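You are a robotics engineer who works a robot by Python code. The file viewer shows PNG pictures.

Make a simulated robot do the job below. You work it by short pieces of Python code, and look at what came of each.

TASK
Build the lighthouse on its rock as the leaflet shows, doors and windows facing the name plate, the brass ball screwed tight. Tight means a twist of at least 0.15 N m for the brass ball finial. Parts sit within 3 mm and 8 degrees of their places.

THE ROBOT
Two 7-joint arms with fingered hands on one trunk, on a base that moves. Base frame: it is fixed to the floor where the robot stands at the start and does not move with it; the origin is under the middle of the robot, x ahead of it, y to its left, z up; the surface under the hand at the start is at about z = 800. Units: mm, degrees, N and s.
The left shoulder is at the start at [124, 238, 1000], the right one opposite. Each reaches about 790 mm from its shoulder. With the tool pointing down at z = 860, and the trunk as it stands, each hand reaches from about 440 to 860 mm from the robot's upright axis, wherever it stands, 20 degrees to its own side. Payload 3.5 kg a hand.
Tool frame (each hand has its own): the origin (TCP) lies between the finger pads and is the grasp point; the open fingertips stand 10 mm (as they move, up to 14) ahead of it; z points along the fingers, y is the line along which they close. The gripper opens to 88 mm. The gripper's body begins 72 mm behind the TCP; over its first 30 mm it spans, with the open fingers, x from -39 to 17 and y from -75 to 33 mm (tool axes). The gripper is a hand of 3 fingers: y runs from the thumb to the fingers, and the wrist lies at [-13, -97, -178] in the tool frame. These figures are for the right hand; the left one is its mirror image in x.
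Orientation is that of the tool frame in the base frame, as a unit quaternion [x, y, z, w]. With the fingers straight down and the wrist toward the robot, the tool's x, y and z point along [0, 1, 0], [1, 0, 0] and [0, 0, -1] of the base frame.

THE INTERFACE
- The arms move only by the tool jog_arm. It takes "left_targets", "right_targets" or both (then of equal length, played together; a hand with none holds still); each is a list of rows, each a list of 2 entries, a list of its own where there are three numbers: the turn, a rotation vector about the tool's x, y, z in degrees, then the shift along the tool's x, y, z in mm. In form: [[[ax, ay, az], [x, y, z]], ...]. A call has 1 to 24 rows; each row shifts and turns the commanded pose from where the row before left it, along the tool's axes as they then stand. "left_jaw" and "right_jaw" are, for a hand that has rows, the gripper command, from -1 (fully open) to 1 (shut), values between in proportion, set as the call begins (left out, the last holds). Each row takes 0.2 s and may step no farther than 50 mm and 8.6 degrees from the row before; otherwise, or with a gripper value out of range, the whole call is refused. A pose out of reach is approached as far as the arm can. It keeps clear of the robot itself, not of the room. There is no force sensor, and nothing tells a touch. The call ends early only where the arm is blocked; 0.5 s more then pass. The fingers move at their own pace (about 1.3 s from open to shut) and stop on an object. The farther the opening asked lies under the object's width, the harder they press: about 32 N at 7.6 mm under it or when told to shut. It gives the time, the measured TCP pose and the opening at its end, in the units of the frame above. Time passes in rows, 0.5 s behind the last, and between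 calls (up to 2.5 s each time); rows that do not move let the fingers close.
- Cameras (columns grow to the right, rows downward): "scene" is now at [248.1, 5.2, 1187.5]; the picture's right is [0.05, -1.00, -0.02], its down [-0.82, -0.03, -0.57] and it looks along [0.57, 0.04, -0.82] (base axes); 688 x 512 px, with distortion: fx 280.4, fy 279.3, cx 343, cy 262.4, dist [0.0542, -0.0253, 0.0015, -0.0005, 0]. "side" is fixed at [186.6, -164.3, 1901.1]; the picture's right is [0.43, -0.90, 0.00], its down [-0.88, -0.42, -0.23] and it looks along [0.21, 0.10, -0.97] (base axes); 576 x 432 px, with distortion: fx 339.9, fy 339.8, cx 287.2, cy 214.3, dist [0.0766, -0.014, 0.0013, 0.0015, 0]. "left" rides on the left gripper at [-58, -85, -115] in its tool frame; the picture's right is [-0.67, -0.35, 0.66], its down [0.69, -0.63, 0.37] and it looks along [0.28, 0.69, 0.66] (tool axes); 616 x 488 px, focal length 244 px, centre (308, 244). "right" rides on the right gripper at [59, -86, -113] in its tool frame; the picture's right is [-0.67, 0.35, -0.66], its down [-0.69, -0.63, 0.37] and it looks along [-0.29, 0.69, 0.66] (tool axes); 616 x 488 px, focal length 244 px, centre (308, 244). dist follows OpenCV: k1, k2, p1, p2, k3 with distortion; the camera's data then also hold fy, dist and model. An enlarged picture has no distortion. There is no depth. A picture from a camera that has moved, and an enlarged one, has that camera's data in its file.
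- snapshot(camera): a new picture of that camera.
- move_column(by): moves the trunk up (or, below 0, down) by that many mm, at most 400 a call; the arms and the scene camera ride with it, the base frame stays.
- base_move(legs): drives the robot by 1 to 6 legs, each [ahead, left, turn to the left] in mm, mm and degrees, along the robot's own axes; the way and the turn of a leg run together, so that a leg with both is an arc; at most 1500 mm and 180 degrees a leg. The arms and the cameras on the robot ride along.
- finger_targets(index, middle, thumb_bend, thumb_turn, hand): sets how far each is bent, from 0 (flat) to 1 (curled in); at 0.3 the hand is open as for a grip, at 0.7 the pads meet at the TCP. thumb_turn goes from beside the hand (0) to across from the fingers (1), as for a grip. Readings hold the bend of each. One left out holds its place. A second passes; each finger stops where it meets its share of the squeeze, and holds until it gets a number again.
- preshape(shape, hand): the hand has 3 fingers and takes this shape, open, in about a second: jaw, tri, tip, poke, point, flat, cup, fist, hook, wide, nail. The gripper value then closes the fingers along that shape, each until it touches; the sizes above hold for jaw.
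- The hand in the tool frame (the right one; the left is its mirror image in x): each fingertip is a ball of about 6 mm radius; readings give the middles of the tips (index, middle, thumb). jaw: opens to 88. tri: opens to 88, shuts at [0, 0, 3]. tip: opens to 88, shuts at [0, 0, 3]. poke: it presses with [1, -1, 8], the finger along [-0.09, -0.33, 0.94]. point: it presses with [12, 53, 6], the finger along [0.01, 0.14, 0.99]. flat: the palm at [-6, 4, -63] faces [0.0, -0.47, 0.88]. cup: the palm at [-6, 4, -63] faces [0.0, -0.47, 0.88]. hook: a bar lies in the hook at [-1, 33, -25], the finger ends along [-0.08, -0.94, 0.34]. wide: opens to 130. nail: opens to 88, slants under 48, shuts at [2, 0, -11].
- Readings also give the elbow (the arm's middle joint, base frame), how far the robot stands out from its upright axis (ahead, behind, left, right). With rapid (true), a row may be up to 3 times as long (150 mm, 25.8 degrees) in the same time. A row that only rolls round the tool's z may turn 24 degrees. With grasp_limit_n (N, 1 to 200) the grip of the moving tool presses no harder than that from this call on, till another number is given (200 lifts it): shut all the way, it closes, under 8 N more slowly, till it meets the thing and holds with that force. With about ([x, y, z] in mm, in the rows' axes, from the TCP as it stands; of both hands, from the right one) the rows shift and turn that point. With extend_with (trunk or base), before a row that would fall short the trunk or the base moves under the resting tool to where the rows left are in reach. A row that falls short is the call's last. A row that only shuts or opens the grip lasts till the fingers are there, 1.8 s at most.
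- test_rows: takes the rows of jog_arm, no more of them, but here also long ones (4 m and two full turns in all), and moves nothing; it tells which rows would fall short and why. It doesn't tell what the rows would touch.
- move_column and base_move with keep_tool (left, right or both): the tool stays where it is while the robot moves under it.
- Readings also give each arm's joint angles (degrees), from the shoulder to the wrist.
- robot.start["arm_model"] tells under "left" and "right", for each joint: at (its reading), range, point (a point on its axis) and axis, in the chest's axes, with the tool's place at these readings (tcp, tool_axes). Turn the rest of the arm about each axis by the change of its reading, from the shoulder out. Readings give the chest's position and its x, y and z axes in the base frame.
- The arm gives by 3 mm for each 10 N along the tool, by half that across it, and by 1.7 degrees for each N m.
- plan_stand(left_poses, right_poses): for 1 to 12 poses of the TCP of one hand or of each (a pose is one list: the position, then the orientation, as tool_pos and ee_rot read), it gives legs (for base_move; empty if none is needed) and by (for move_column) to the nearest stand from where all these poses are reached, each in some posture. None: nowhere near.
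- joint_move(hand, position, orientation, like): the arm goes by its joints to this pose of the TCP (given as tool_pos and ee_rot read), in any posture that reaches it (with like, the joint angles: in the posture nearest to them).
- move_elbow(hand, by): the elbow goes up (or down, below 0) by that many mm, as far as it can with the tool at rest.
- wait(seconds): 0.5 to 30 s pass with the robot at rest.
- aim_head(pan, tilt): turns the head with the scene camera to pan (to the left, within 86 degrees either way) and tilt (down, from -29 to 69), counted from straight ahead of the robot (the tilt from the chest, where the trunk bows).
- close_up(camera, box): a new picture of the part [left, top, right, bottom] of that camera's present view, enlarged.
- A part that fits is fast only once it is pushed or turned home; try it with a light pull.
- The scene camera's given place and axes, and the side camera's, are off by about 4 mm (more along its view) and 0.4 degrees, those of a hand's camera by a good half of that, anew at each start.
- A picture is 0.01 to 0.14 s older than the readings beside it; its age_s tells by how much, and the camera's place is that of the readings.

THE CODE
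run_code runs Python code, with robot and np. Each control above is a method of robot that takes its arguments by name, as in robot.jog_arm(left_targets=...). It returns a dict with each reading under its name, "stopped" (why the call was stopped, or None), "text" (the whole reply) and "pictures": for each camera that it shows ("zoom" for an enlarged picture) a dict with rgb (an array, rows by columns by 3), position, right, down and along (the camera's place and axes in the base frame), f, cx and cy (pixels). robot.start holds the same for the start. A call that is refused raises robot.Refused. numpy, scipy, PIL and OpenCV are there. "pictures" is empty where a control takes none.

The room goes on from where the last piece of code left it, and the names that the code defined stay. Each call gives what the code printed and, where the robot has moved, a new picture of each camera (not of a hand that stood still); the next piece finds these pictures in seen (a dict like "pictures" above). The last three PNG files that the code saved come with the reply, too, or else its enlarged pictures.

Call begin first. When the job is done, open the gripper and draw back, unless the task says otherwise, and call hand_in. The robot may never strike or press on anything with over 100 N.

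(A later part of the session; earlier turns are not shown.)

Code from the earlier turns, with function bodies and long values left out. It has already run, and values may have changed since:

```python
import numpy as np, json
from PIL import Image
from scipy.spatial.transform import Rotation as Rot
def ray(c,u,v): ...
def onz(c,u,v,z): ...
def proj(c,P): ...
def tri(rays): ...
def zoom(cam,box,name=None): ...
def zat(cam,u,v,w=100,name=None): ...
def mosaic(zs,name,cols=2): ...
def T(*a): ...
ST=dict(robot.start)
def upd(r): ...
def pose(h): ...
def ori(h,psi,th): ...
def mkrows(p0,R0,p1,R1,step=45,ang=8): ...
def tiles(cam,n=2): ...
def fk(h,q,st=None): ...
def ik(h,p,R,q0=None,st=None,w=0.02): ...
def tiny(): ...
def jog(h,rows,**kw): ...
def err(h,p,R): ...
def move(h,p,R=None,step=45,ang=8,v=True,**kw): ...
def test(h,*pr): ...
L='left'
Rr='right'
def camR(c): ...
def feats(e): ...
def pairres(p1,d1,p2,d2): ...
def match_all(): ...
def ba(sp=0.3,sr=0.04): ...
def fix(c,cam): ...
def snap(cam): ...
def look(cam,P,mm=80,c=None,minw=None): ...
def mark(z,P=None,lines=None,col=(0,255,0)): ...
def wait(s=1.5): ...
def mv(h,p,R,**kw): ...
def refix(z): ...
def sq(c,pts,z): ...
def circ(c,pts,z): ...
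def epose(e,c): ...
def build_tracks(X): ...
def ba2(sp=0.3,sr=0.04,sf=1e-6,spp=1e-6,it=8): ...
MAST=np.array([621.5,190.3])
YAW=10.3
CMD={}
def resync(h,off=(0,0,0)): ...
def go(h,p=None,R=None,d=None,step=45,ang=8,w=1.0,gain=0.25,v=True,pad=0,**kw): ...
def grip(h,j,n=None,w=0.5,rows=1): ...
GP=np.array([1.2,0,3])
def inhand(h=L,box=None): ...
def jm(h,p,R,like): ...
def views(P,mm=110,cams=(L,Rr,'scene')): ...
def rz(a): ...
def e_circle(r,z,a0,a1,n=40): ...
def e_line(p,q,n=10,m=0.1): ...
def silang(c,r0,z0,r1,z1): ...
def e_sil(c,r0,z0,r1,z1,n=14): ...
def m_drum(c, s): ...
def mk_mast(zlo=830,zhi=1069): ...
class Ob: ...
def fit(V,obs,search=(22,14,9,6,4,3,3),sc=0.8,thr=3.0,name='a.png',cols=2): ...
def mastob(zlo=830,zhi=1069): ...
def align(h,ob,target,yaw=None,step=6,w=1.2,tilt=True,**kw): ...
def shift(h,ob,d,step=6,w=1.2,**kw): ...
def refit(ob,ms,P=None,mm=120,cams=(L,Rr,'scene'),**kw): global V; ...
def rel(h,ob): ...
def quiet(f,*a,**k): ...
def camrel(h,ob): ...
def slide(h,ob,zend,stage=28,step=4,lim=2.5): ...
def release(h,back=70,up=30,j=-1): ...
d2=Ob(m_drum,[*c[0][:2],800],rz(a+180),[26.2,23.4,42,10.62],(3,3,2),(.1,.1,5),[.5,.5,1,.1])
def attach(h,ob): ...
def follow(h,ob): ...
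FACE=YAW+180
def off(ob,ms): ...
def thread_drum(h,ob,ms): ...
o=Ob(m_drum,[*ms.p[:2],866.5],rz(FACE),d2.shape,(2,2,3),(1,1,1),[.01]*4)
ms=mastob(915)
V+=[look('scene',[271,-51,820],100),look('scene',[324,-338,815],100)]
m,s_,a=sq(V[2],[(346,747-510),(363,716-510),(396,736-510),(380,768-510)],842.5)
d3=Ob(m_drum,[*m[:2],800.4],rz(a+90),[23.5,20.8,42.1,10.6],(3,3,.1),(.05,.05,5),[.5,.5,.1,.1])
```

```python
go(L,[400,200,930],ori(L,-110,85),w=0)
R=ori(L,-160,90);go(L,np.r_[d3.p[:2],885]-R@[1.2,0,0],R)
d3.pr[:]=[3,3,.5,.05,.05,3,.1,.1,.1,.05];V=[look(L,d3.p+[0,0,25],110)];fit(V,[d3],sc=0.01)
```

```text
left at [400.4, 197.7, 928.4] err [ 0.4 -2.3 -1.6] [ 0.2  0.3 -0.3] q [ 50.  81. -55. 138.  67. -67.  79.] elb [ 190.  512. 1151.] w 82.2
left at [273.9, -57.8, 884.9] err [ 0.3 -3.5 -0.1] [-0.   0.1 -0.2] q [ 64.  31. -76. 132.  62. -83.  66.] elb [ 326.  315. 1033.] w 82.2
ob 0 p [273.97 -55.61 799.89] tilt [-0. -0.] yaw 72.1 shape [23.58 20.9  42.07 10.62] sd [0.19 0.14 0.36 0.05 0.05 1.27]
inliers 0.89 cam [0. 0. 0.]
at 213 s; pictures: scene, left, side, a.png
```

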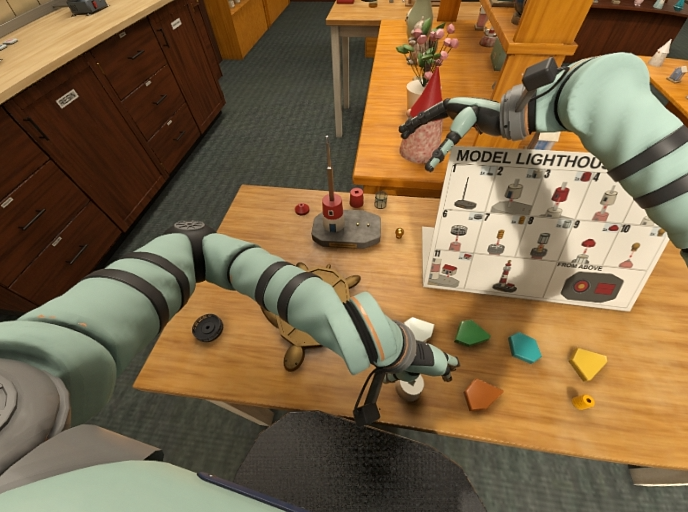

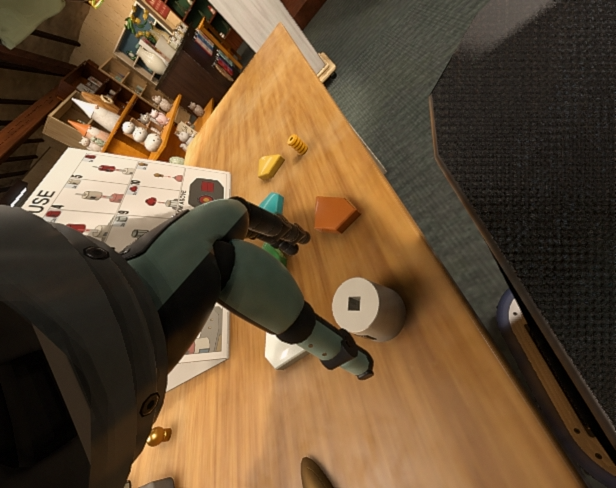

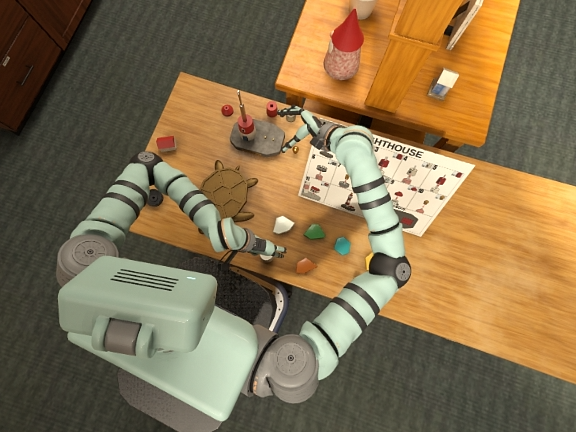

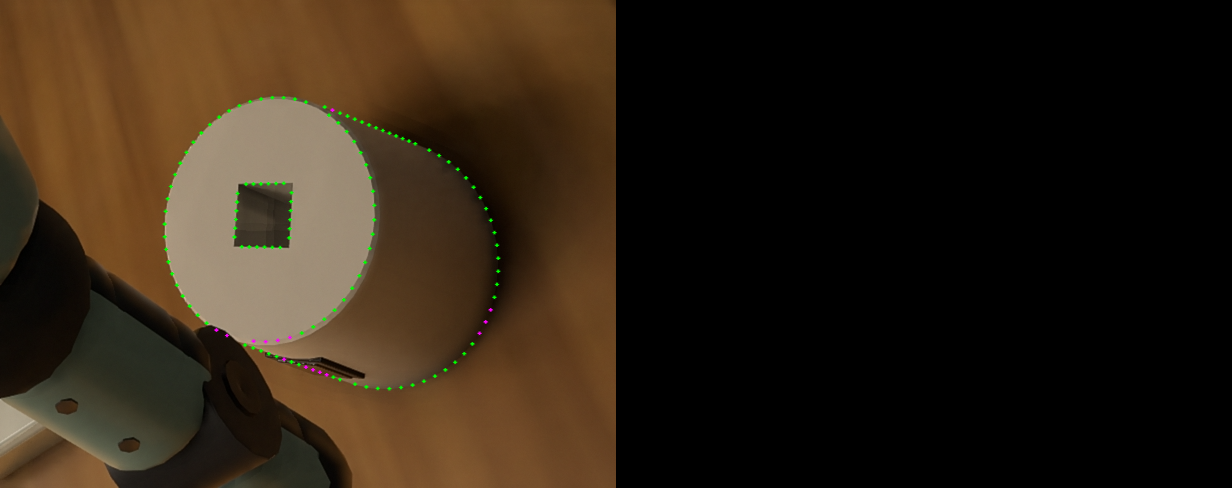

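```python
def blend(h,g=0.7):
    e,a=err(h,*CMD[h]);CMD[h]=[CMD[h][0]+g*e,Rot.from_rotvec(g*a,degrees=True).as_matrix()@CMD[h][1]]
blend(L)
G=np.r_[d3.p[:2],824]-R@[1.2,0,0]
go(L,G+[0,0,35],R,step=20,w=0,left_jaw=-0.6);go(L,G,step=12)
grip(L,1,8,w=1.5);attach(L,d3)
go(L,d=[0,0,20],step=7,w=0);go(L,d=[0,0,55],step=20,w=0)
go(L,[420,200,900],ori(L,-100,90),step=35,w=0)
R=ori(L,-42,90);go(L,np.r_[565,340,870]-R@[1.2,0,0],R,step=35);blend(L)
Image.fromarray(inhand()['rgb']).save('a.png')
```

```text
left at [272.4, -55.5, 859.3] err [-0.4  0.5  0.3] [-0.   0.1 -0.2] q [ 60.  30. -78. 130.  57. -80.  63.] elb [ 308.  320. 1018.] w 74.5
left at [272.6, -54.6, 824.0] err [-0.2  1.4  0. ] [-0.   0.1 -0.2] q [ 56.  30. -80. 126.  51. -76.  59.] elb [296. 324. 999.] w 71.9
grip 35.8 [[-5.0, 20.9, 4.1], [8.7, 21.1, 3.0], [-0.8, -29.0, 2.0]] [273.2, -55.8, 823.5]
left at [271.0, -55.4, 844.3] err [-1.8  0.3  0.3] [-0.   0.1 -0.1] q [ 58.  30. -79. 128.  55. -79.  61.] elb [ 302.  322. 1006.] w 35.7
left at [271.3, -55.6, 898.2] err [-1.5  0.1 -0.8] [-0.   0.1 -0.1] q [ 65.  31. -74. 134.  65. -85.  68.] elb [ 328.  314. 1044.] w 35.7
left at [420.4, 202.1, 899.7] err [ 0.4  2.1 -0.3] [0.  0.2 0. ] q [ 50.  72. -58. 135.  60. -83.  94.] elb [ 212.  494. 1114.] w 36.9
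left at [564.2, 339.4, 869.4] err [-1.7  0.2 -0.6] [-0.2  0.1  0.1] q [  57.   60.  -57.   94.   70. -103.  128.] elb [ 262.  450. 1093.] w 36.1
at 228 s; pictures: scene, left, side, a.png
```

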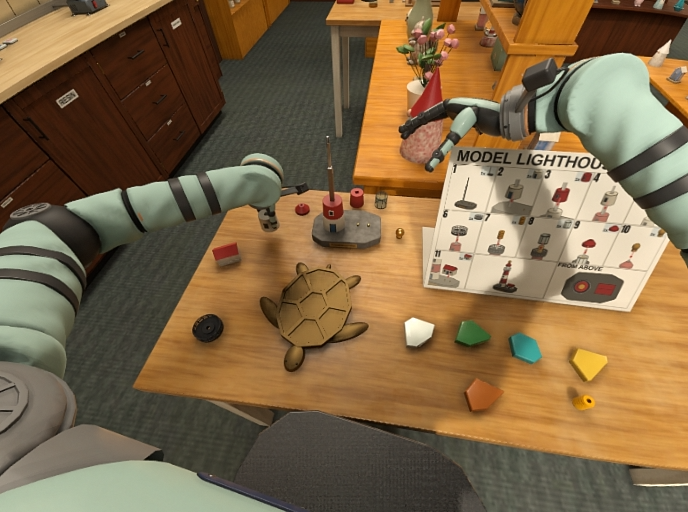

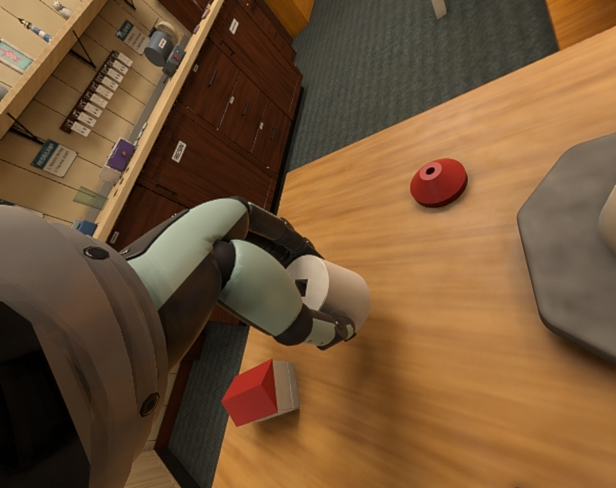

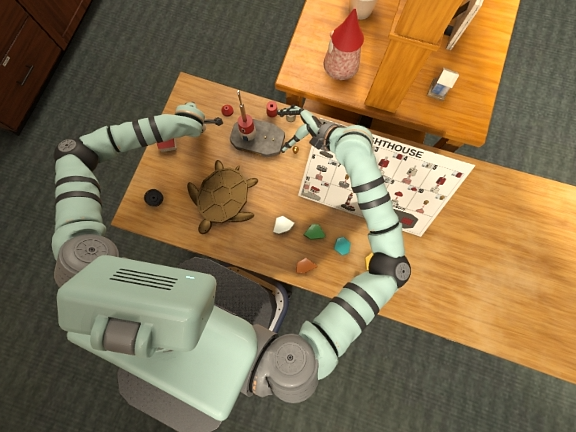

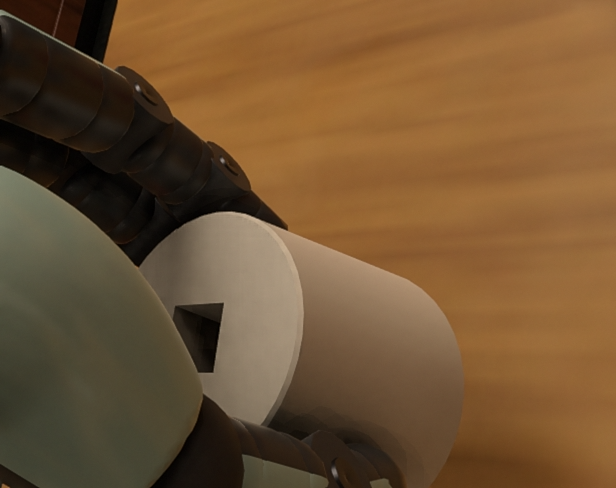

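```python
p=CMD[L][0].copy();p[2]=832;go(L,p,step=14,w=0);p[2]=823.2;go(L,p,step=3,w=0.5)
follow(L,d3);grip(L,-0.8,w=0.6)
go(L,d=[0,0,65],step=22,w=0)
R=ori(L,-44,45);d3.p[2]=800.4;d3.R=rz(d3.yaw());d3.p[:2]-=3*CMD[L][1][:2,1]
go(L,np.r_[d3.p[:2],890]-R@GP-25*R[:,1],R,left_jaw=-1);blend(L)
d3.pr[:]=[4,4,.5,.05,.05,5,.05,.05,.05,.05];V=views(d3.p+[0,0,25],110,(L,'scene'));fit(V,[d3],search=(30,20,12,8,5,3,3),sc=0.5)
```

```text
left at [565.1, 339.6, 832.0] err [0.5 0.2 0. ] [-0.1  0.2  0. ] q [ 54.  57. -58.  90.  64. -98. 126.] elb [ 261.  444. 1074.] w 36.1
left at [563.9, 338.7, 824.3] err [-0.7 -0.7  1.1] [-0.   0.1  0. ] q [ 54.  56. -59.  89.  63. -97. 126.] elb [ 259.  441. 1069.] w 36.2
grip 78.7 [[-4.7, 46.4, 3.4], [9.3, 45.4, 3.3], [-0.1, -47.0, 1.7]] [562.3, 340.8, 822.4]
left at [565.5, 339.7, 886.5] err [ 0.9  0.3 -1.7] [-0.  0.  0.] q [  59.   62.  -57.   96.   73. -105.  128.] elb [ 264.  456. 1100.] w 78.7
left at [543.3, 321.1, 892.1] err [ 0.3  1.2 -0.9] [-0.1 -0.1  0.1] q [ 29.  73. -41. 114.  30. -55. 146.] elb [ 156.  509. 1079.] w 81.2
ob 0 p [557.95 339.3  800.26] tilt [ 0. -0.] yaw -171.4 shape [23.57 20.89 42.07 10.62] sd [0.44 0.4  0.38 0.05 0.05 2.31]
inliers 0.55 cam [ 0.1  0.1  0.2 -0.1 -0.1 -0.1]
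at 237 s; pictures: scene, left, side, a.png
```

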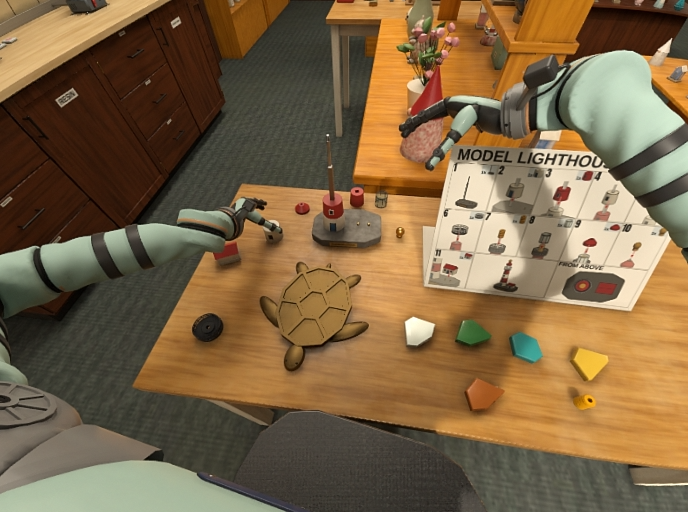

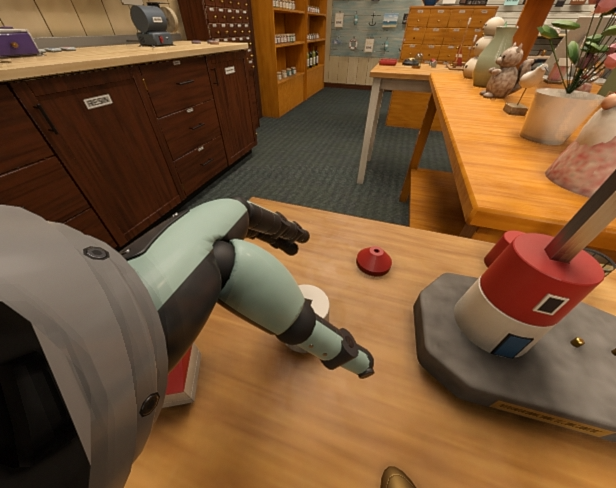

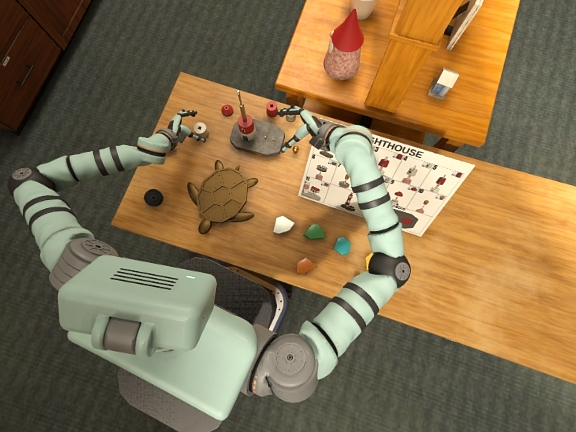

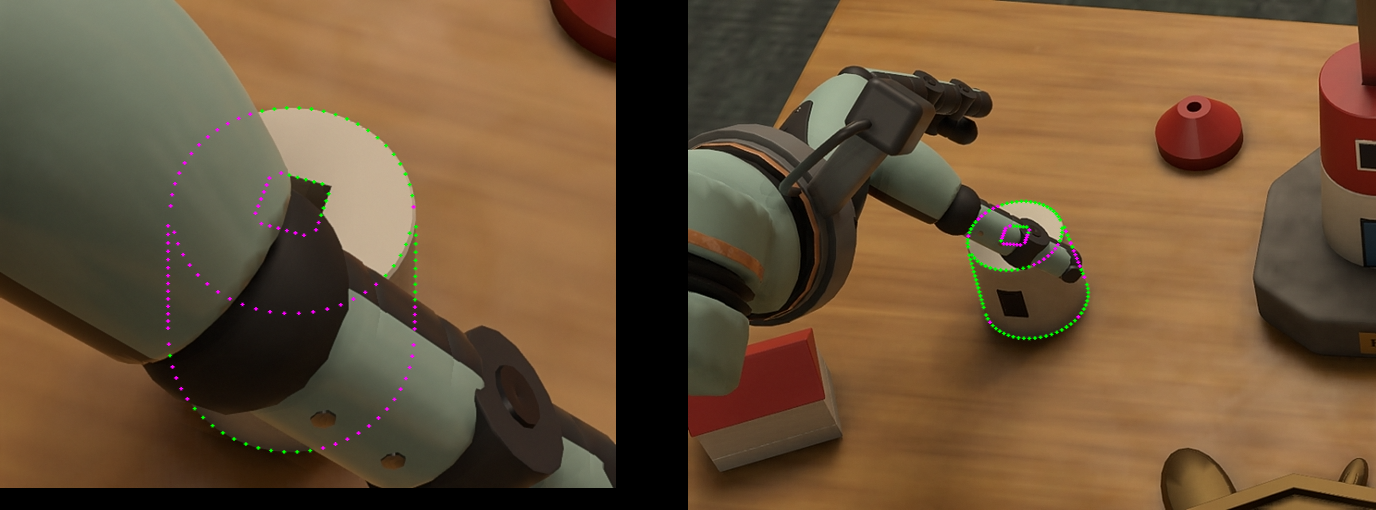

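```python
def side_pick_and_present(ob,psi=-46):
    R=ori(L,psi,45);G=np.r_[ob.p[:2],823]-R@GP
    go(L,G+[0,0,60],R,step=20,w=0)
    go(L,G-R[:,2]*14+[0,0,30],R,step=20,w=0);go(L,G,step=10)
    ob.pr[:]=[2,2,.5,.05,.05,3,.05,.05,.05,.05];quiet(fit,[look(L,ob.p+[0,0,25],110)],[ob],sc=0.01,name=None);print(ob.p,ob.yaw())
    grip(L,1,8,w=1.5);attach(L,ob)
    R2=ori(L,psi+(FACE-ob.yaw()+180)%360-180,45)
    go(L,d=[0,0,20],step=7,w=0);go(L,[550,320,1115],R2,step=35,w=0)
    go(L,np.r_[620.8,190.5,1089]-R2@ob.hp,step=25,w=1.5)
    follow(L,ob);ob.pr[:]=[3,3,3,3,3,3,.1,.1,.1,.05];ms=mastob(960);refit(ob,ms,search=(30,22,14,9,6,4,3,3));return ms
ms=side_pick_and_present(d3)
```

```text
left at [557.8, 340.4, 885.3] err [ 0.7  0.2 -0.7] [ 0.2 -0.2 -0.3] q [ 29.  73. -42. 107.  28. -46. 140.] elb [ 155.  508. 1087.] w 81.2
left at [550.5, 346.8, 867.1] err [ 0.3 -0.5  1.2] [ 0.2 -0.2 -0.1] q [ 26.  72. -42. 105.  24. -43. 140.] elb [ 149.  512. 1076.] w 81.2
left at [557.2, 338.8, 826.7] err [ 0.1 -1.4  0.7] [ 0.2 -0.2 -0.1] q [ 26.  65. -44.  99.  18. -40. 140.] elb [ 153.  497. 1048.] w 81.2
[557.72 340.17 799.34] -171.0595468980999
grip 38.5 [[-5.7, 26.1, 2.7], [8.5, 26.9, 3.4], [0.7, -26.5, 2.7]] [557.2, 338.9, 826.8]
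left at [556.6, 339.9, 847.9] err [-0.5  0.   1.7] [ 0.1 -0.1 -0.1] q [ 27.  68. -43. 101.  21. -42. 140.] elb [ 156.  503. 1059.] w 38.5
left at [549.9, 319.5, 1116.1] err [-0.1 -0.5  1.1] [ 0.1 -0.3 -0.2] q [ 52.  91. -35. 120.  73. -68. 136.] elb [ 159.  525. 1209.] w 38.5
left at [621.4, 188.2, 1117.8] err [ 1.  -1.1  1.3] [ 0.2 -0.  -0.2] q [ 71.  61. -46. 107.  68. -91. 147.] elb [ 288.  436. 1162.] w 38.3
ob 0 p [ 624.11  187.53 1089.2 ] tilt [-3.21  2.77] yaw -169.7 shape [23.7  20.91 42.08 10.61] sd [0.53 0.49 0.16 0.14 0.15 1.1 ]
ob 1 p [620.09 190.18   0.  ] tilt [-0. -0.] yaw 10.3 shape [] sd [0.53 0.49 0.   0.   0.   0.  ]
inliers 0.61 cam [ 0.2 -0.2 -0.1  0.1  0.9 -0.8 -0.3 -0.5 -0.3]
offset to mast [ 4.03 -2.64] top offset [ 1.68 -0.61]
at 255 s; pictures: scene, left, side, a.png
```

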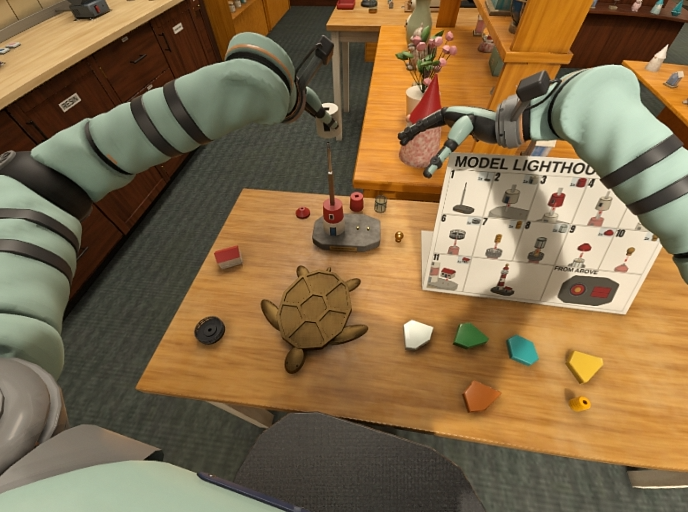

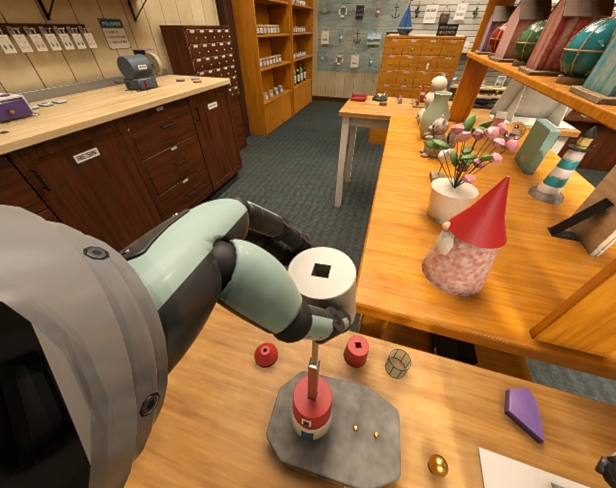

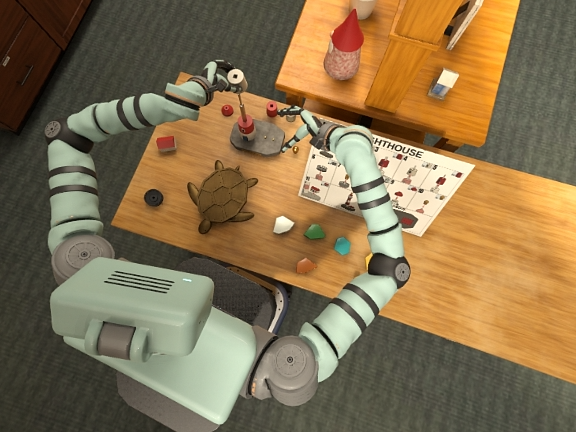

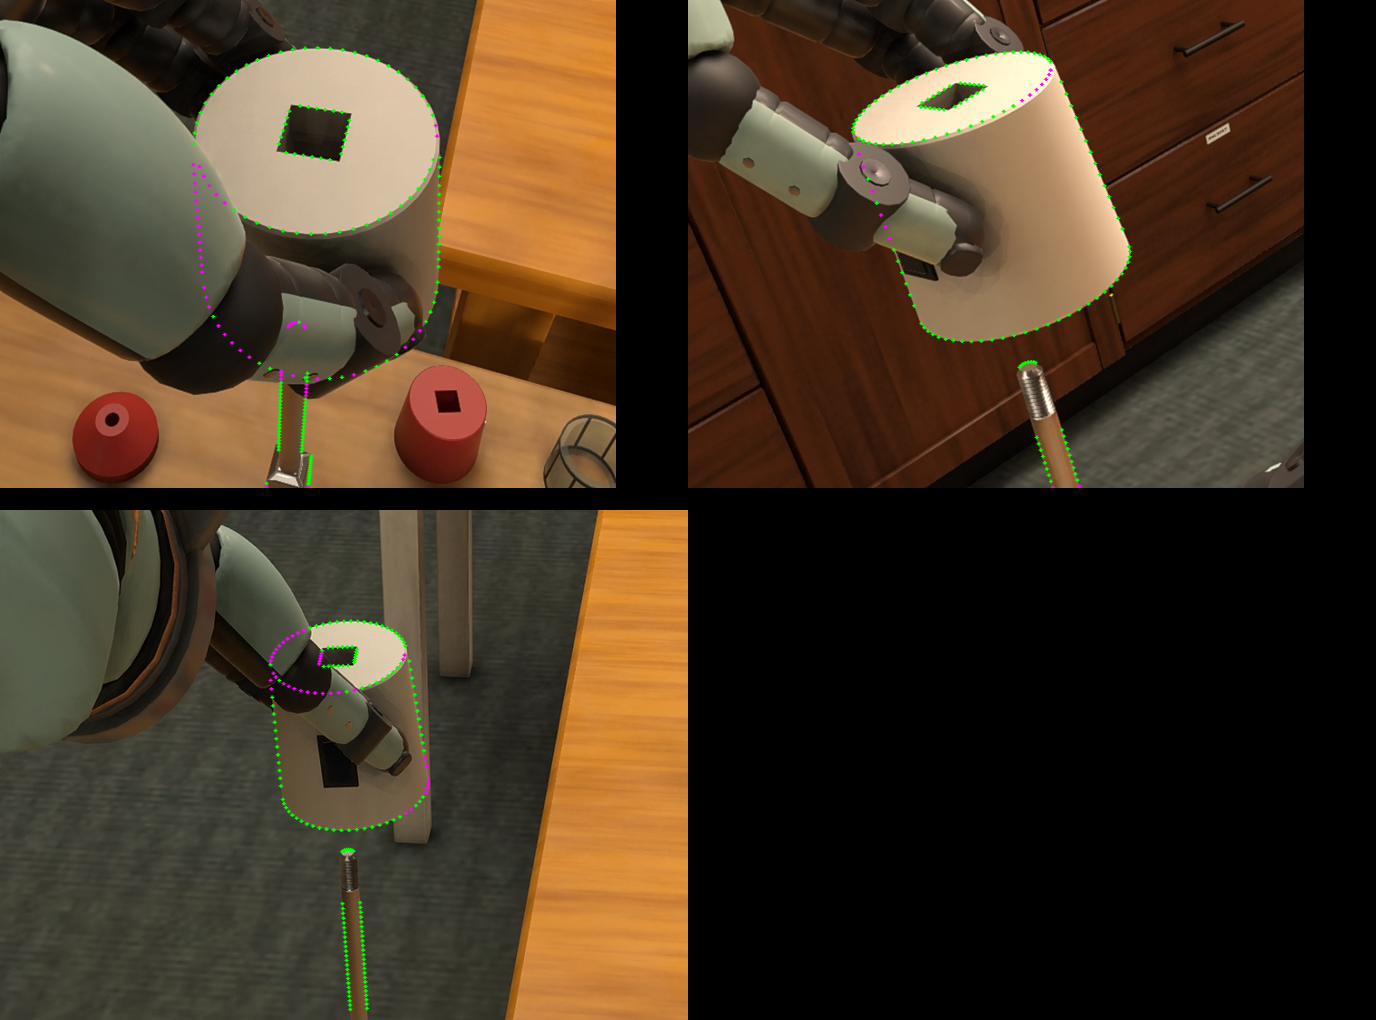

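```python
thread_drum(L,d3,ms)
assert off(d3,ms)[0]<0.8 and d3.p[2]<995
z=slide(L,d3,914,stage=27)
assert d3.p[2]<915
z=slide(L,d3,908.5,stage=3,step=1.5,lim=2.0)
release(L)
go(L,[540,330,980],ori(L,-65,55));blend(L)
o=Ob(m_drum,[*ms.p[:2],908.5],rz(FACE),d3.shape,(2,2,3),(1,1,1),[.01]*4);ms=mastob(955)
V=views([*MAST,910],170,(L,'scene'));fit(V,[o,ms],name=None)
V+=[look('scene',[741,160,820],100),look(L,[741,160,820],100)];mosaic(V,'a.png')
```

```text
left at [619.7, 190.1, 1103.8] err [ 1.5 -0.2  0.1] [-0.2 -0.2 -0. ] q [ 72.  60. -47. 107.  70. -94. 146.] elb [ 290.  434. 1165.] w 38.7
above tip (np.float64(0.712685730917268), np.float64(0.9890255524215588)) [ 619.3   189.74 1077.47] [0.14 0.98]
left at [618.8, 191.3, 1032.9] err [ 0.   1.1 -0.3] [-0.   0.  -0.1] q [ 65.  59. -51. 107.  59. -88. 147.] elb [ 288.  438. 1128.] w 38.6
above shoulder (np.float64(0.7408322806118343), np.float64(0.155654687246962)) [ 619.58  190.76 1004.7 ] [ 0.07 -0.14] -168.77257382405074
left at [617.9, 189.7, 1031.6] err [-1.1 -0.1  0.1] [ 0.1 -0.   0.1] q [ 65.  59. -51. 107.  59. -88. 147.] elb [ 286.  435. 1127.] w 38.3
left at [619.6, 190.1, 1019.7] err [ 0.6  0.3 -0.8] [ 0.1 -0.   0.1] q [ 64.  58. -52. 107.  57. -86. 147.] elb [ 283.  436. 1122.] w 38.3
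ob 0 p [620.23 190.61 992.05] tilt [-0.32  0.03] yaw -169.6 shape [23.71 20.95 42.07 10.6 ] sd [0.52 0.48 0.18 0.14 0.16 1.15]
ob 1 p [620.08 190.39   0.  ] tilt [ 0. -0.] yaw 10.3 shape [] sd [0.52 0.48 0.   0.   0.   0.  ]
inliers 0.63 cam [ 0.4  0.   0.2 -0.1  0.4 -0.4 -0.4 -0.5 -0.3]
offset to mast [0.15 0.22] top offset [-0.08  0.24]
z 965.0 slip [ 0.1 -0.5 -0. ] err [-0.3  0.   1.1] tilt [-0.7 -0.1] w 38.3
z 938.0 slip [ 1.  -0.3 -0.1] err [-0.6  0.7  0.6] tilt [-0.  -0.3] w 38.5
z 914.0 slip [ 0.6 -0.2 -0.1] err [-1.8  0.1  1.9] tilt [-0.1  0.3] w 38.8
z 911.0 slip [-0.   0.  -0.2] err [-0.1  1.   0.6] tilt [-0.4  0.2] w 39.0
z 908.5 slip [-0.3  0.   0.2] err [-1.8 -0.3  0.5] tilt [-0.2  0.8] w 38.9
grip 82.4 [[-5.2, 46.4, 3.3], [8.9, 49.6, 3.2], [-0.8, -50.3, 0.4]] [618.6, 190.5, 937.2]
left at [568.9, 240.5, 967.8] err [-0.4  1.5  0.8] [ 0.1 -0.   0.1] q [ 52.  68. -52. 116.  49. -78. 149.] elb [ 228.  483. 1115.] w 82.4
left at [542.1, 329.7, 981.1] err [ 2.1 -0.3  1.1] [0.1 0.1 0.1] q [ 50.  90. -54. 111.  67. -39. 102.] elb [ 163.  521. 1190.] w 82.4
ob 0 p [620.67 190.57 909.55] tilt [-0.16 -0.06] yaw -169.7 shape [23.71 20.95 42.07 10.6 ] sd [0.62 0.54 0.66 0.18 0.25 0.92]
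ob 1 p [620.67 190.45  -0.  ] tilt [-0. -0.] yaw 10.3 shape [] sd [0.63 0.54 0.   0.   0.   0.  ]
inliers 0.68 cam [-0.2  0.1 -0.4  0.2 -0.2  0.3]
at 285 s; pictures: scene, left, side, a.png
```

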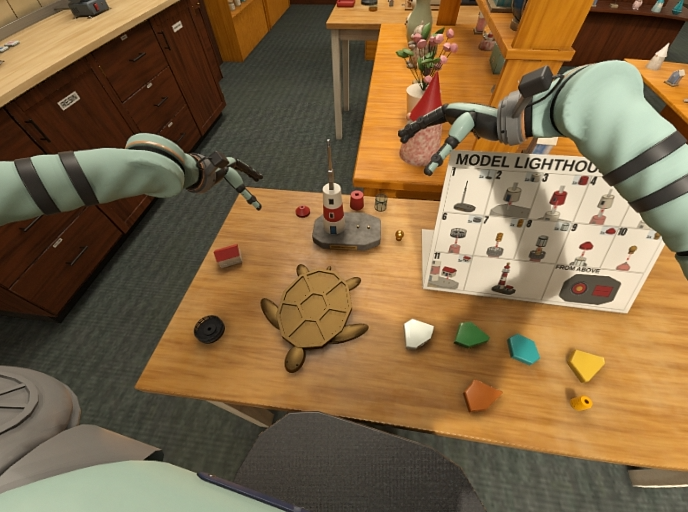

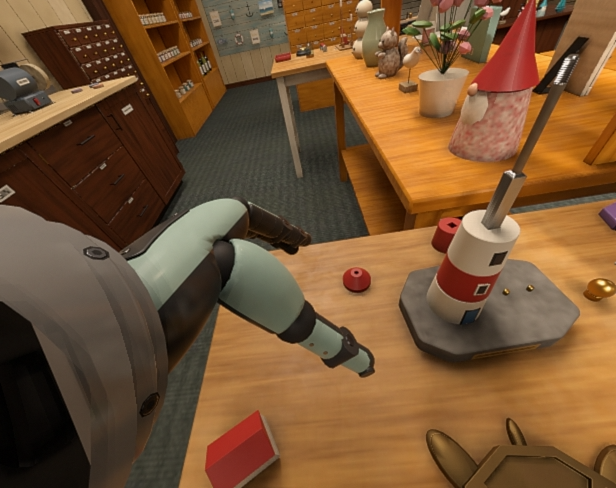

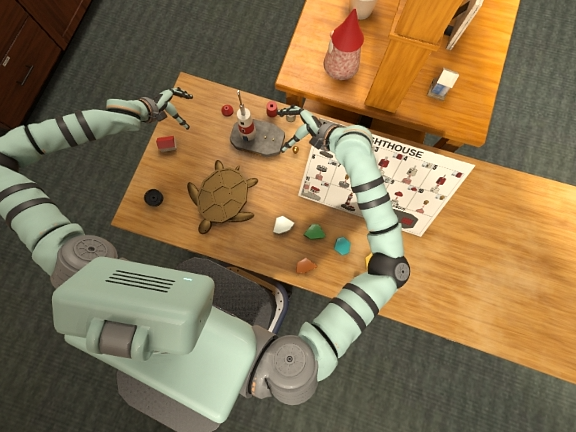

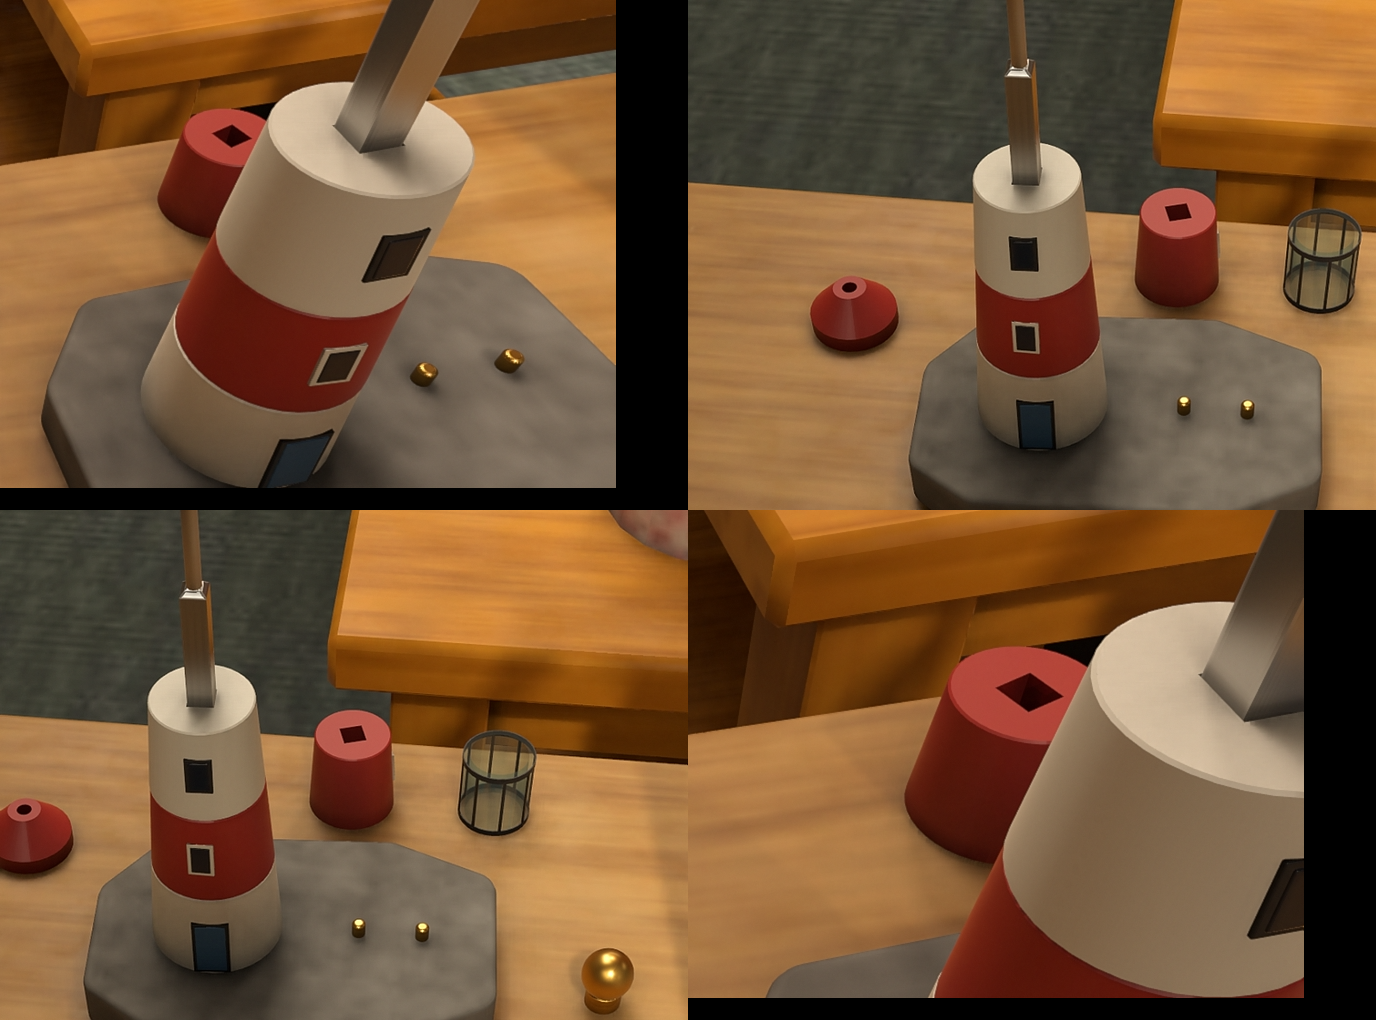

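```python
c=T((V[2],353,734-510),(V[3],1029.5-688,692-510));print(c)
m,s_,a=sq(V[3],[(996-688,690-510),(1029-688,673-510),(1063-688,694-510),(1031-688,713-510)],842.4);print(m,s_,a)
d4=Ob(m_drum,[*m[:2],800.4],rz(a-90),[21,18.2,42.1,10.6],(3,3,.3),(.05,.05,5),[.5,.5,.1,.1]);fit(V[2:],[d4],sc=0.7,name=None)
blend(Rr,1)
go(Rr,[500,-80,1170],ori(Rr,105,50))
r=upd(robot.move_column(by=-220,keep_tool='both'));wait(1.5);print(ST['text'])
resync(L);resync(Rr)
test(L,([650,320,900],ori(L,-85,40)),([735,265,900],ori(L,-97,35)),([740,160,895],ori(L,-110,35)),([740,160,826],ori(L,-110,35)))
tiny()
```

```text
(array([740.5 , 158.01, 841.87]), array([0.5, 0.5]))
[740.51 158.08 842.4 ] [10.53 10.87  9.96 11.05] 31.569069188406374
ob 0 p [739.95 158.05 800.33] tilt [-0.01 -0.  ] yaw -62.4 shape [20.76 18.2  42.07 10.58] sd [0.71 0.51 0.29 0.05 0.05 1.86]
inliers 0.84 cam [ 0.5  0.2  0.6 -0.4 -0.2 -0.2]
right at [498.4, -81.2, 1170.2] err [-1.6 -1.2  0.2] [0.2 0.  0.2] q [ 78.  66. -43. 109. 112. -68.  79.] elb [ 279. -447. 1196.] w 87.9
time: 292.4
left_tool_pos: [541.7, 328.9, 982.0]
left_ee_rot: [0.512, 0.805, -0.161, 0.252]
left_gripper_width: 82.4
left_shape: jaw
left_bend: [0.32, 0.3, 0.34, 0.97]
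left_fingertips: [[-5.2, 46.4, 3.3], [8.9, 49.6, 3.2], [-0.8, -50.3, 0.4]]
left_joint angles: [81.2, 128.0, -31.5, 118.1, 128.8, -61.0, 85.1]
left_elbow: [144.3, 498.4, 1057.6]
right_tool_pos: [497.8, -81.0, 1169.5]
right_ee_rot: [0.571, 0.747, 0.208, -0.271]
right_gripper_width: 87.9
right_shape: jaw
right_bend: [0.3, 0.3, 0.3, 0.97]
right_fingertips: [[4.6, 48.7, 1.2], [-9.7, 49.8, 3.0], [0.0, -50.5, 0.4]]
right_joint angles: [138.4, 69.2, -41.4, 90.6, 144.7, -106.6, 103.3]
right_elbow: [372.6, -397.3, 1077.4]
trunk travel left (down, up): [-30.0, 425.0]
robot x, y, heading: [0.4, -0.4, 0.0]
stands out: [597.0, 249.0, 575.0, 474.0]
chest position: [112.0, 0.6, 922.7]
chest axes: [[0.8896, -0.0003, -0.4567], [0.0, 1.0, -0.0006], [0.4567, 0.0006, 0.8896]]
head pan, tilt: [15.0, 47.9]
every row is in reach
left fingertips at the last pose, as now bent (base frame): [[782.0, 140.0, 828.0], [789.0, 146.0, 817.0], [693.0, 176.0, 826.0]]
at 292 s; pictures: scene, right, side, t.png
```

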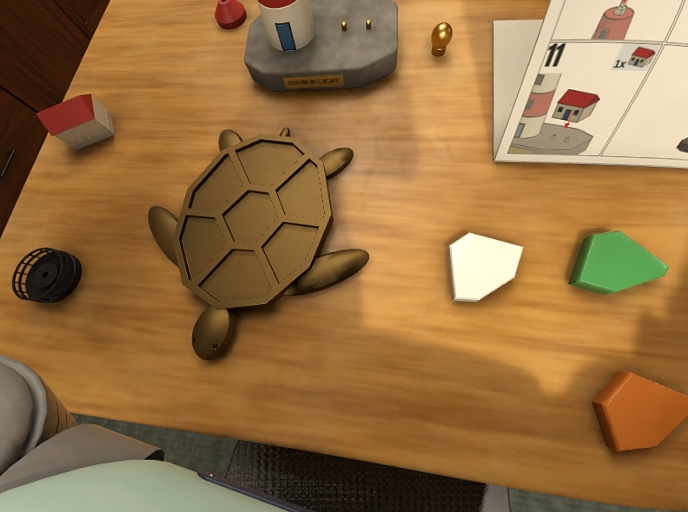

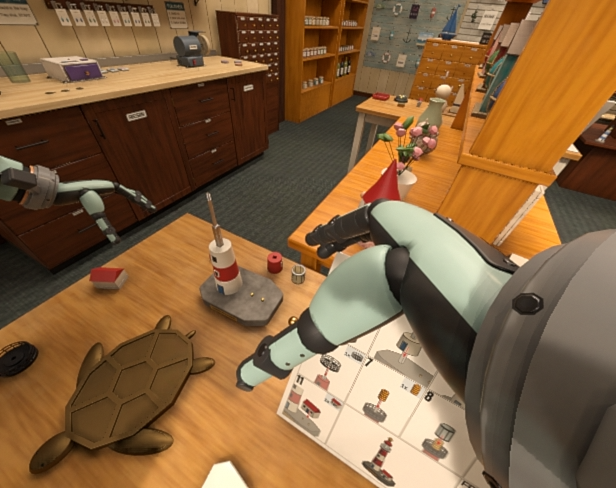

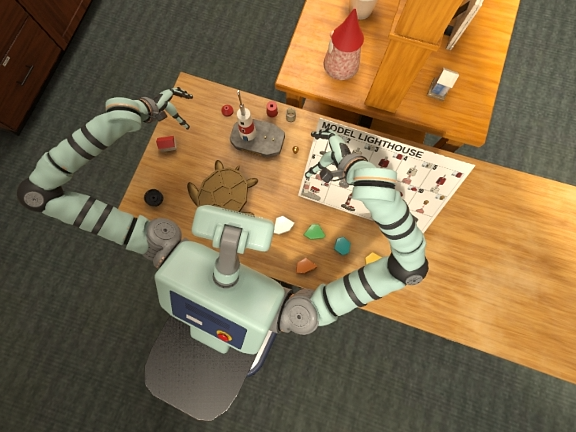

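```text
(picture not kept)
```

```python
upd(robot.aim_head(pan=20,tilt=10))
def segd(a,b,P):
    t=np.clip((P-a)@(b-a)/((b-a)@(b-a)),0,1);return np.linalg.norm(a+t*(b-a)-P)
def clear(h):
    p,R=pose(h);s=1 if h==L else -1;w=p+R@[13*s,-97,-178];c=p+R@[-58*s,-85,-115];e=np.array(ST[h+'_elbow'])
    Ms=[np.r_[MAST,z] for z in np.arange(825,1100,10)]
    print('  to mast: forearm %.0f hand %.0f cam %.0f'%(min(segd(e,w,m) for m in Ms),min(segd(w,p+R@[0,-20,-60],m) for m in Ms),min(np.linalg.norm(c-m) for m in Ms)),'leaflet corner %.0f'%min(segd(e,w,np.array([648,-41,1057.])),segd(w,p,np.array([648,-41,1057.]))),'wrist',w.round())
go(L,[650,320,930],ori(L,-85,40),step=30,left_jaw=-0.5);clear(L)
assert ST['left_elbow'][2]>930
go(L,[735,265,910],ori(L,-97,35),step=25);clear(L)
tiny()
```

```text
left at [651.1, 320.2, 929.4] err [ 1.1  0.2 -0.6] [-0.1 -0.2 -0.1] q [ 80. 100. -38.  92. 142. -55.  48.] elb [264. 515. 974.] w 66.4
  to mast: forearm 278 hand 174 cam 183 leaflet corner 383 wrist [ 542.  456. 1033.]
left at [736.0, 263.9, 909.6] err [ 1.  -1.1 -0.4] [ 0.2 -0.1 -0. ] q [ 93.  73. -40.  64. 143. -73.  40.] elb [378. 454. 922.] w 65.6
  to mast: forearm 240 hand 160 cam 149 leaflet corner 350 wrist [ 658.  427. 1002.]
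at 299 s; pictures: scene, left, side, t.png
```

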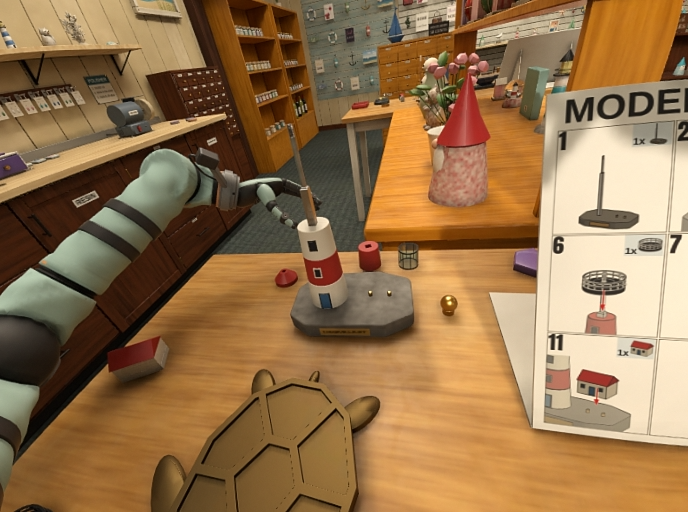

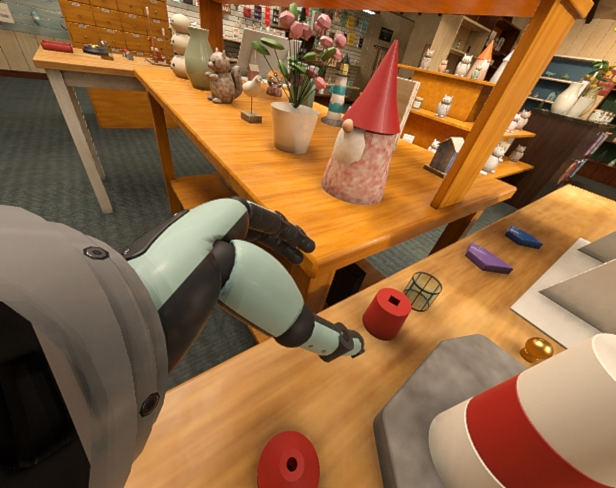

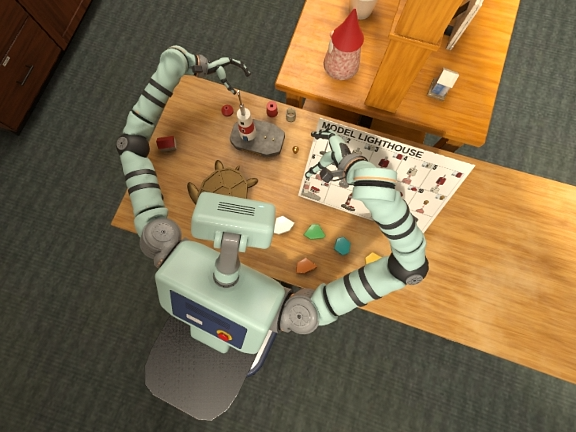

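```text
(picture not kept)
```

```python
def elbow(h,by):
    e0=err(h,*CMD[h])[0];r=upd(robot.move_elbow(hand=h,by=by));wait(0.8);print('elbow',ST[h+'_elbow'],ST[h+'_joint angles'],err(h,*CMD[h])[0]);blend(h,0.8)
elbow(L,100)
R=ori(L,-110,35)
go(L,np.r_[d4.p[:2],885]-R@GP-[0,0,0]+R[:,1]*3,R,step=20);clear(L);blend(L)
d4.pr[:]=[3,3,.5,.05,.05,3,.1,.1,.1,.05];V=views(d4.p+[0,0,25],110,(L,'scene'));fit(V,[d4],sc=0.5)
```

```text
elbow [370.6, 457.3, 961.0] [105.9, 78.5, -66.2, 64.7, 159.3, -64.0, 29.1] [ 0.45 -0.53 -0.4 ]
left at [743.3, 161.2, 887.7] err [-0.1  2.5 -0. ] [-0.1  0.2 -0.1] q [100.  59. -46.  57. 147. -76.  34.] elb [428. 395. 912.] w 65.6
  to mast: forearm 162 hand 122 cam 86 leaflet corner 280 wrist [705. 339. 979.]
ob 0 p [739.5  157.63 800.21] tilt [-0.01 -0.  ] yaw -62.9 shape [20.78 18.18 42.06 10.58] sd [0.46 0.37 0.38 0.05 0.05 2.03]
inliers 0.62 cam [-0.  -0.   0.   0.1  0.1  0.1]
at 304 s; pictures: scene, left, side, a.png
```

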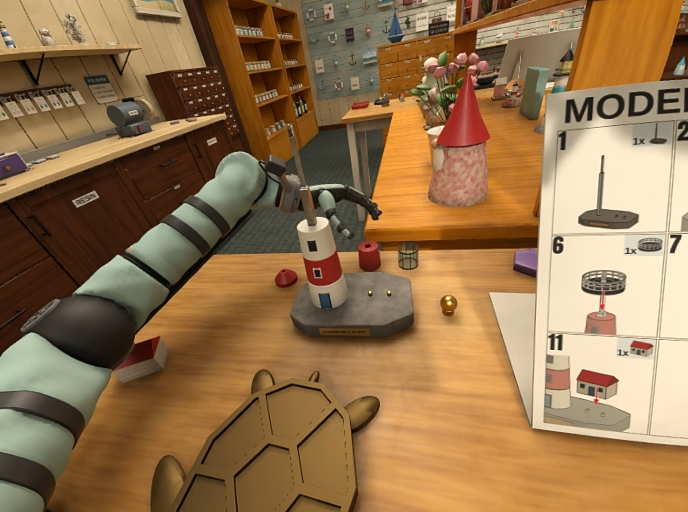

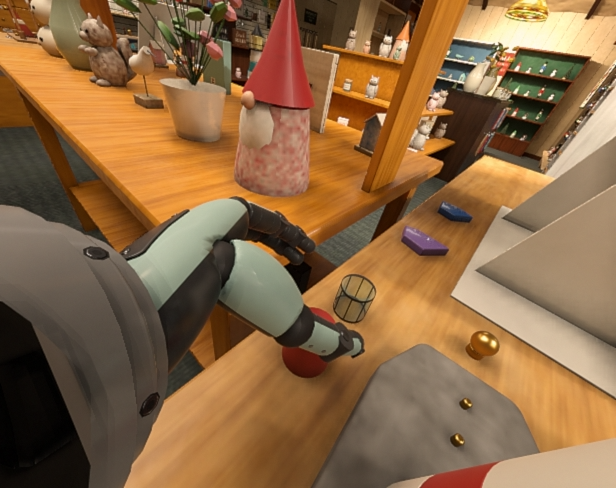

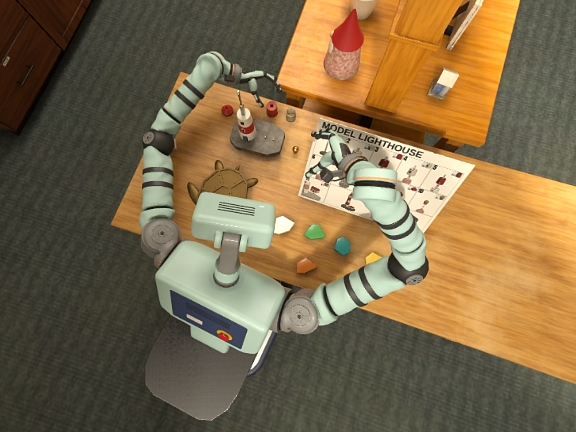

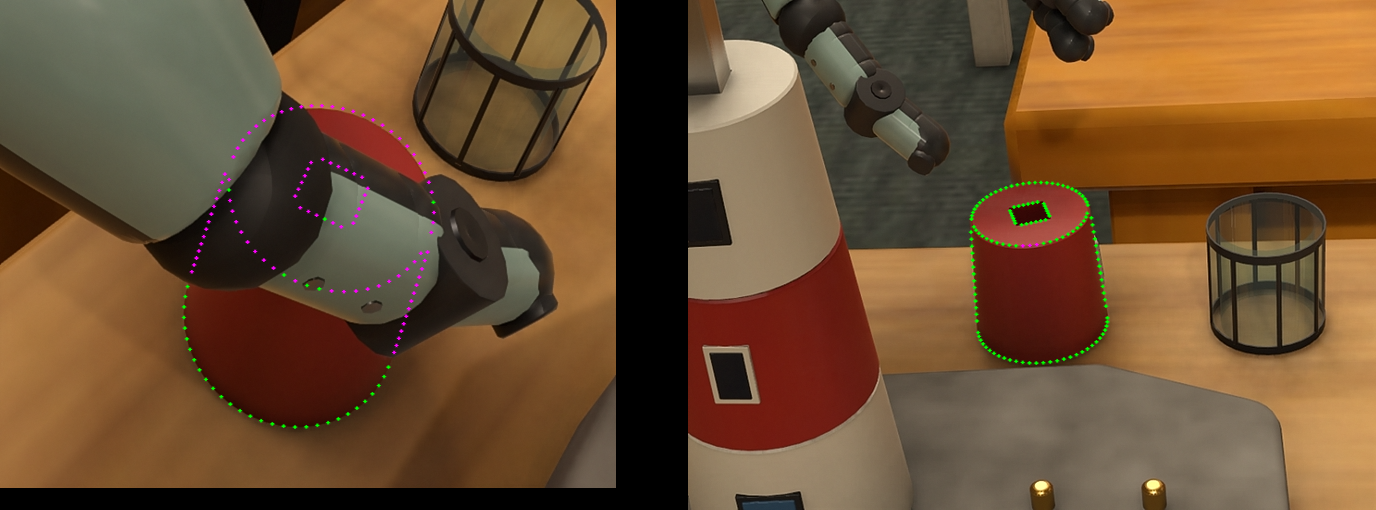

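```python
r=upd(robot.move_column(by=50,keep_tool='both'));wait(1.5);print(ST['left_elbow'],ST['left_tool_pos'],ST['chest position']);resync(L);resync(Rr)
elbow(L,80)
G=np.r_[d4.p[:2],825]-R@(GP+[0,-3,0])
test(L,(G,R))
go(L,G+[0,0,30],R,step=10);clear(L)
tiny()
```

```text
[415.0, 361.3, 952.6] [744.2, 161.4, 887.7] [84.0, 0.4, 982.9]
elbow [416.2, 363.3, 966.6] [95.7, 51.4, -57.0, 42.7, 156.7, -74.0, 18.5] [0.2 0.1 0. ]
every row is in reach
left fingertips at the last pose, as now bent (base frame): [[776.0, 139.0, 829.0], [779.0, 147.0, 819.0], [704.0, 170.0, 826.0]]
left at [742.5, 156.1, 858.1] err [-0.4 -2.2  0.4] [-0.1  0.2 -0.1] q [ 91.  50. -52.  44. 152. -73.  17.] elb [412. 362. 947.] w 65.6
  to mast: forearm 151 hand 120 cam 82 leaflet corner 296 wrist [704. 334. 949.]
at 311 s; pictures: scene, left, side, t.png
```

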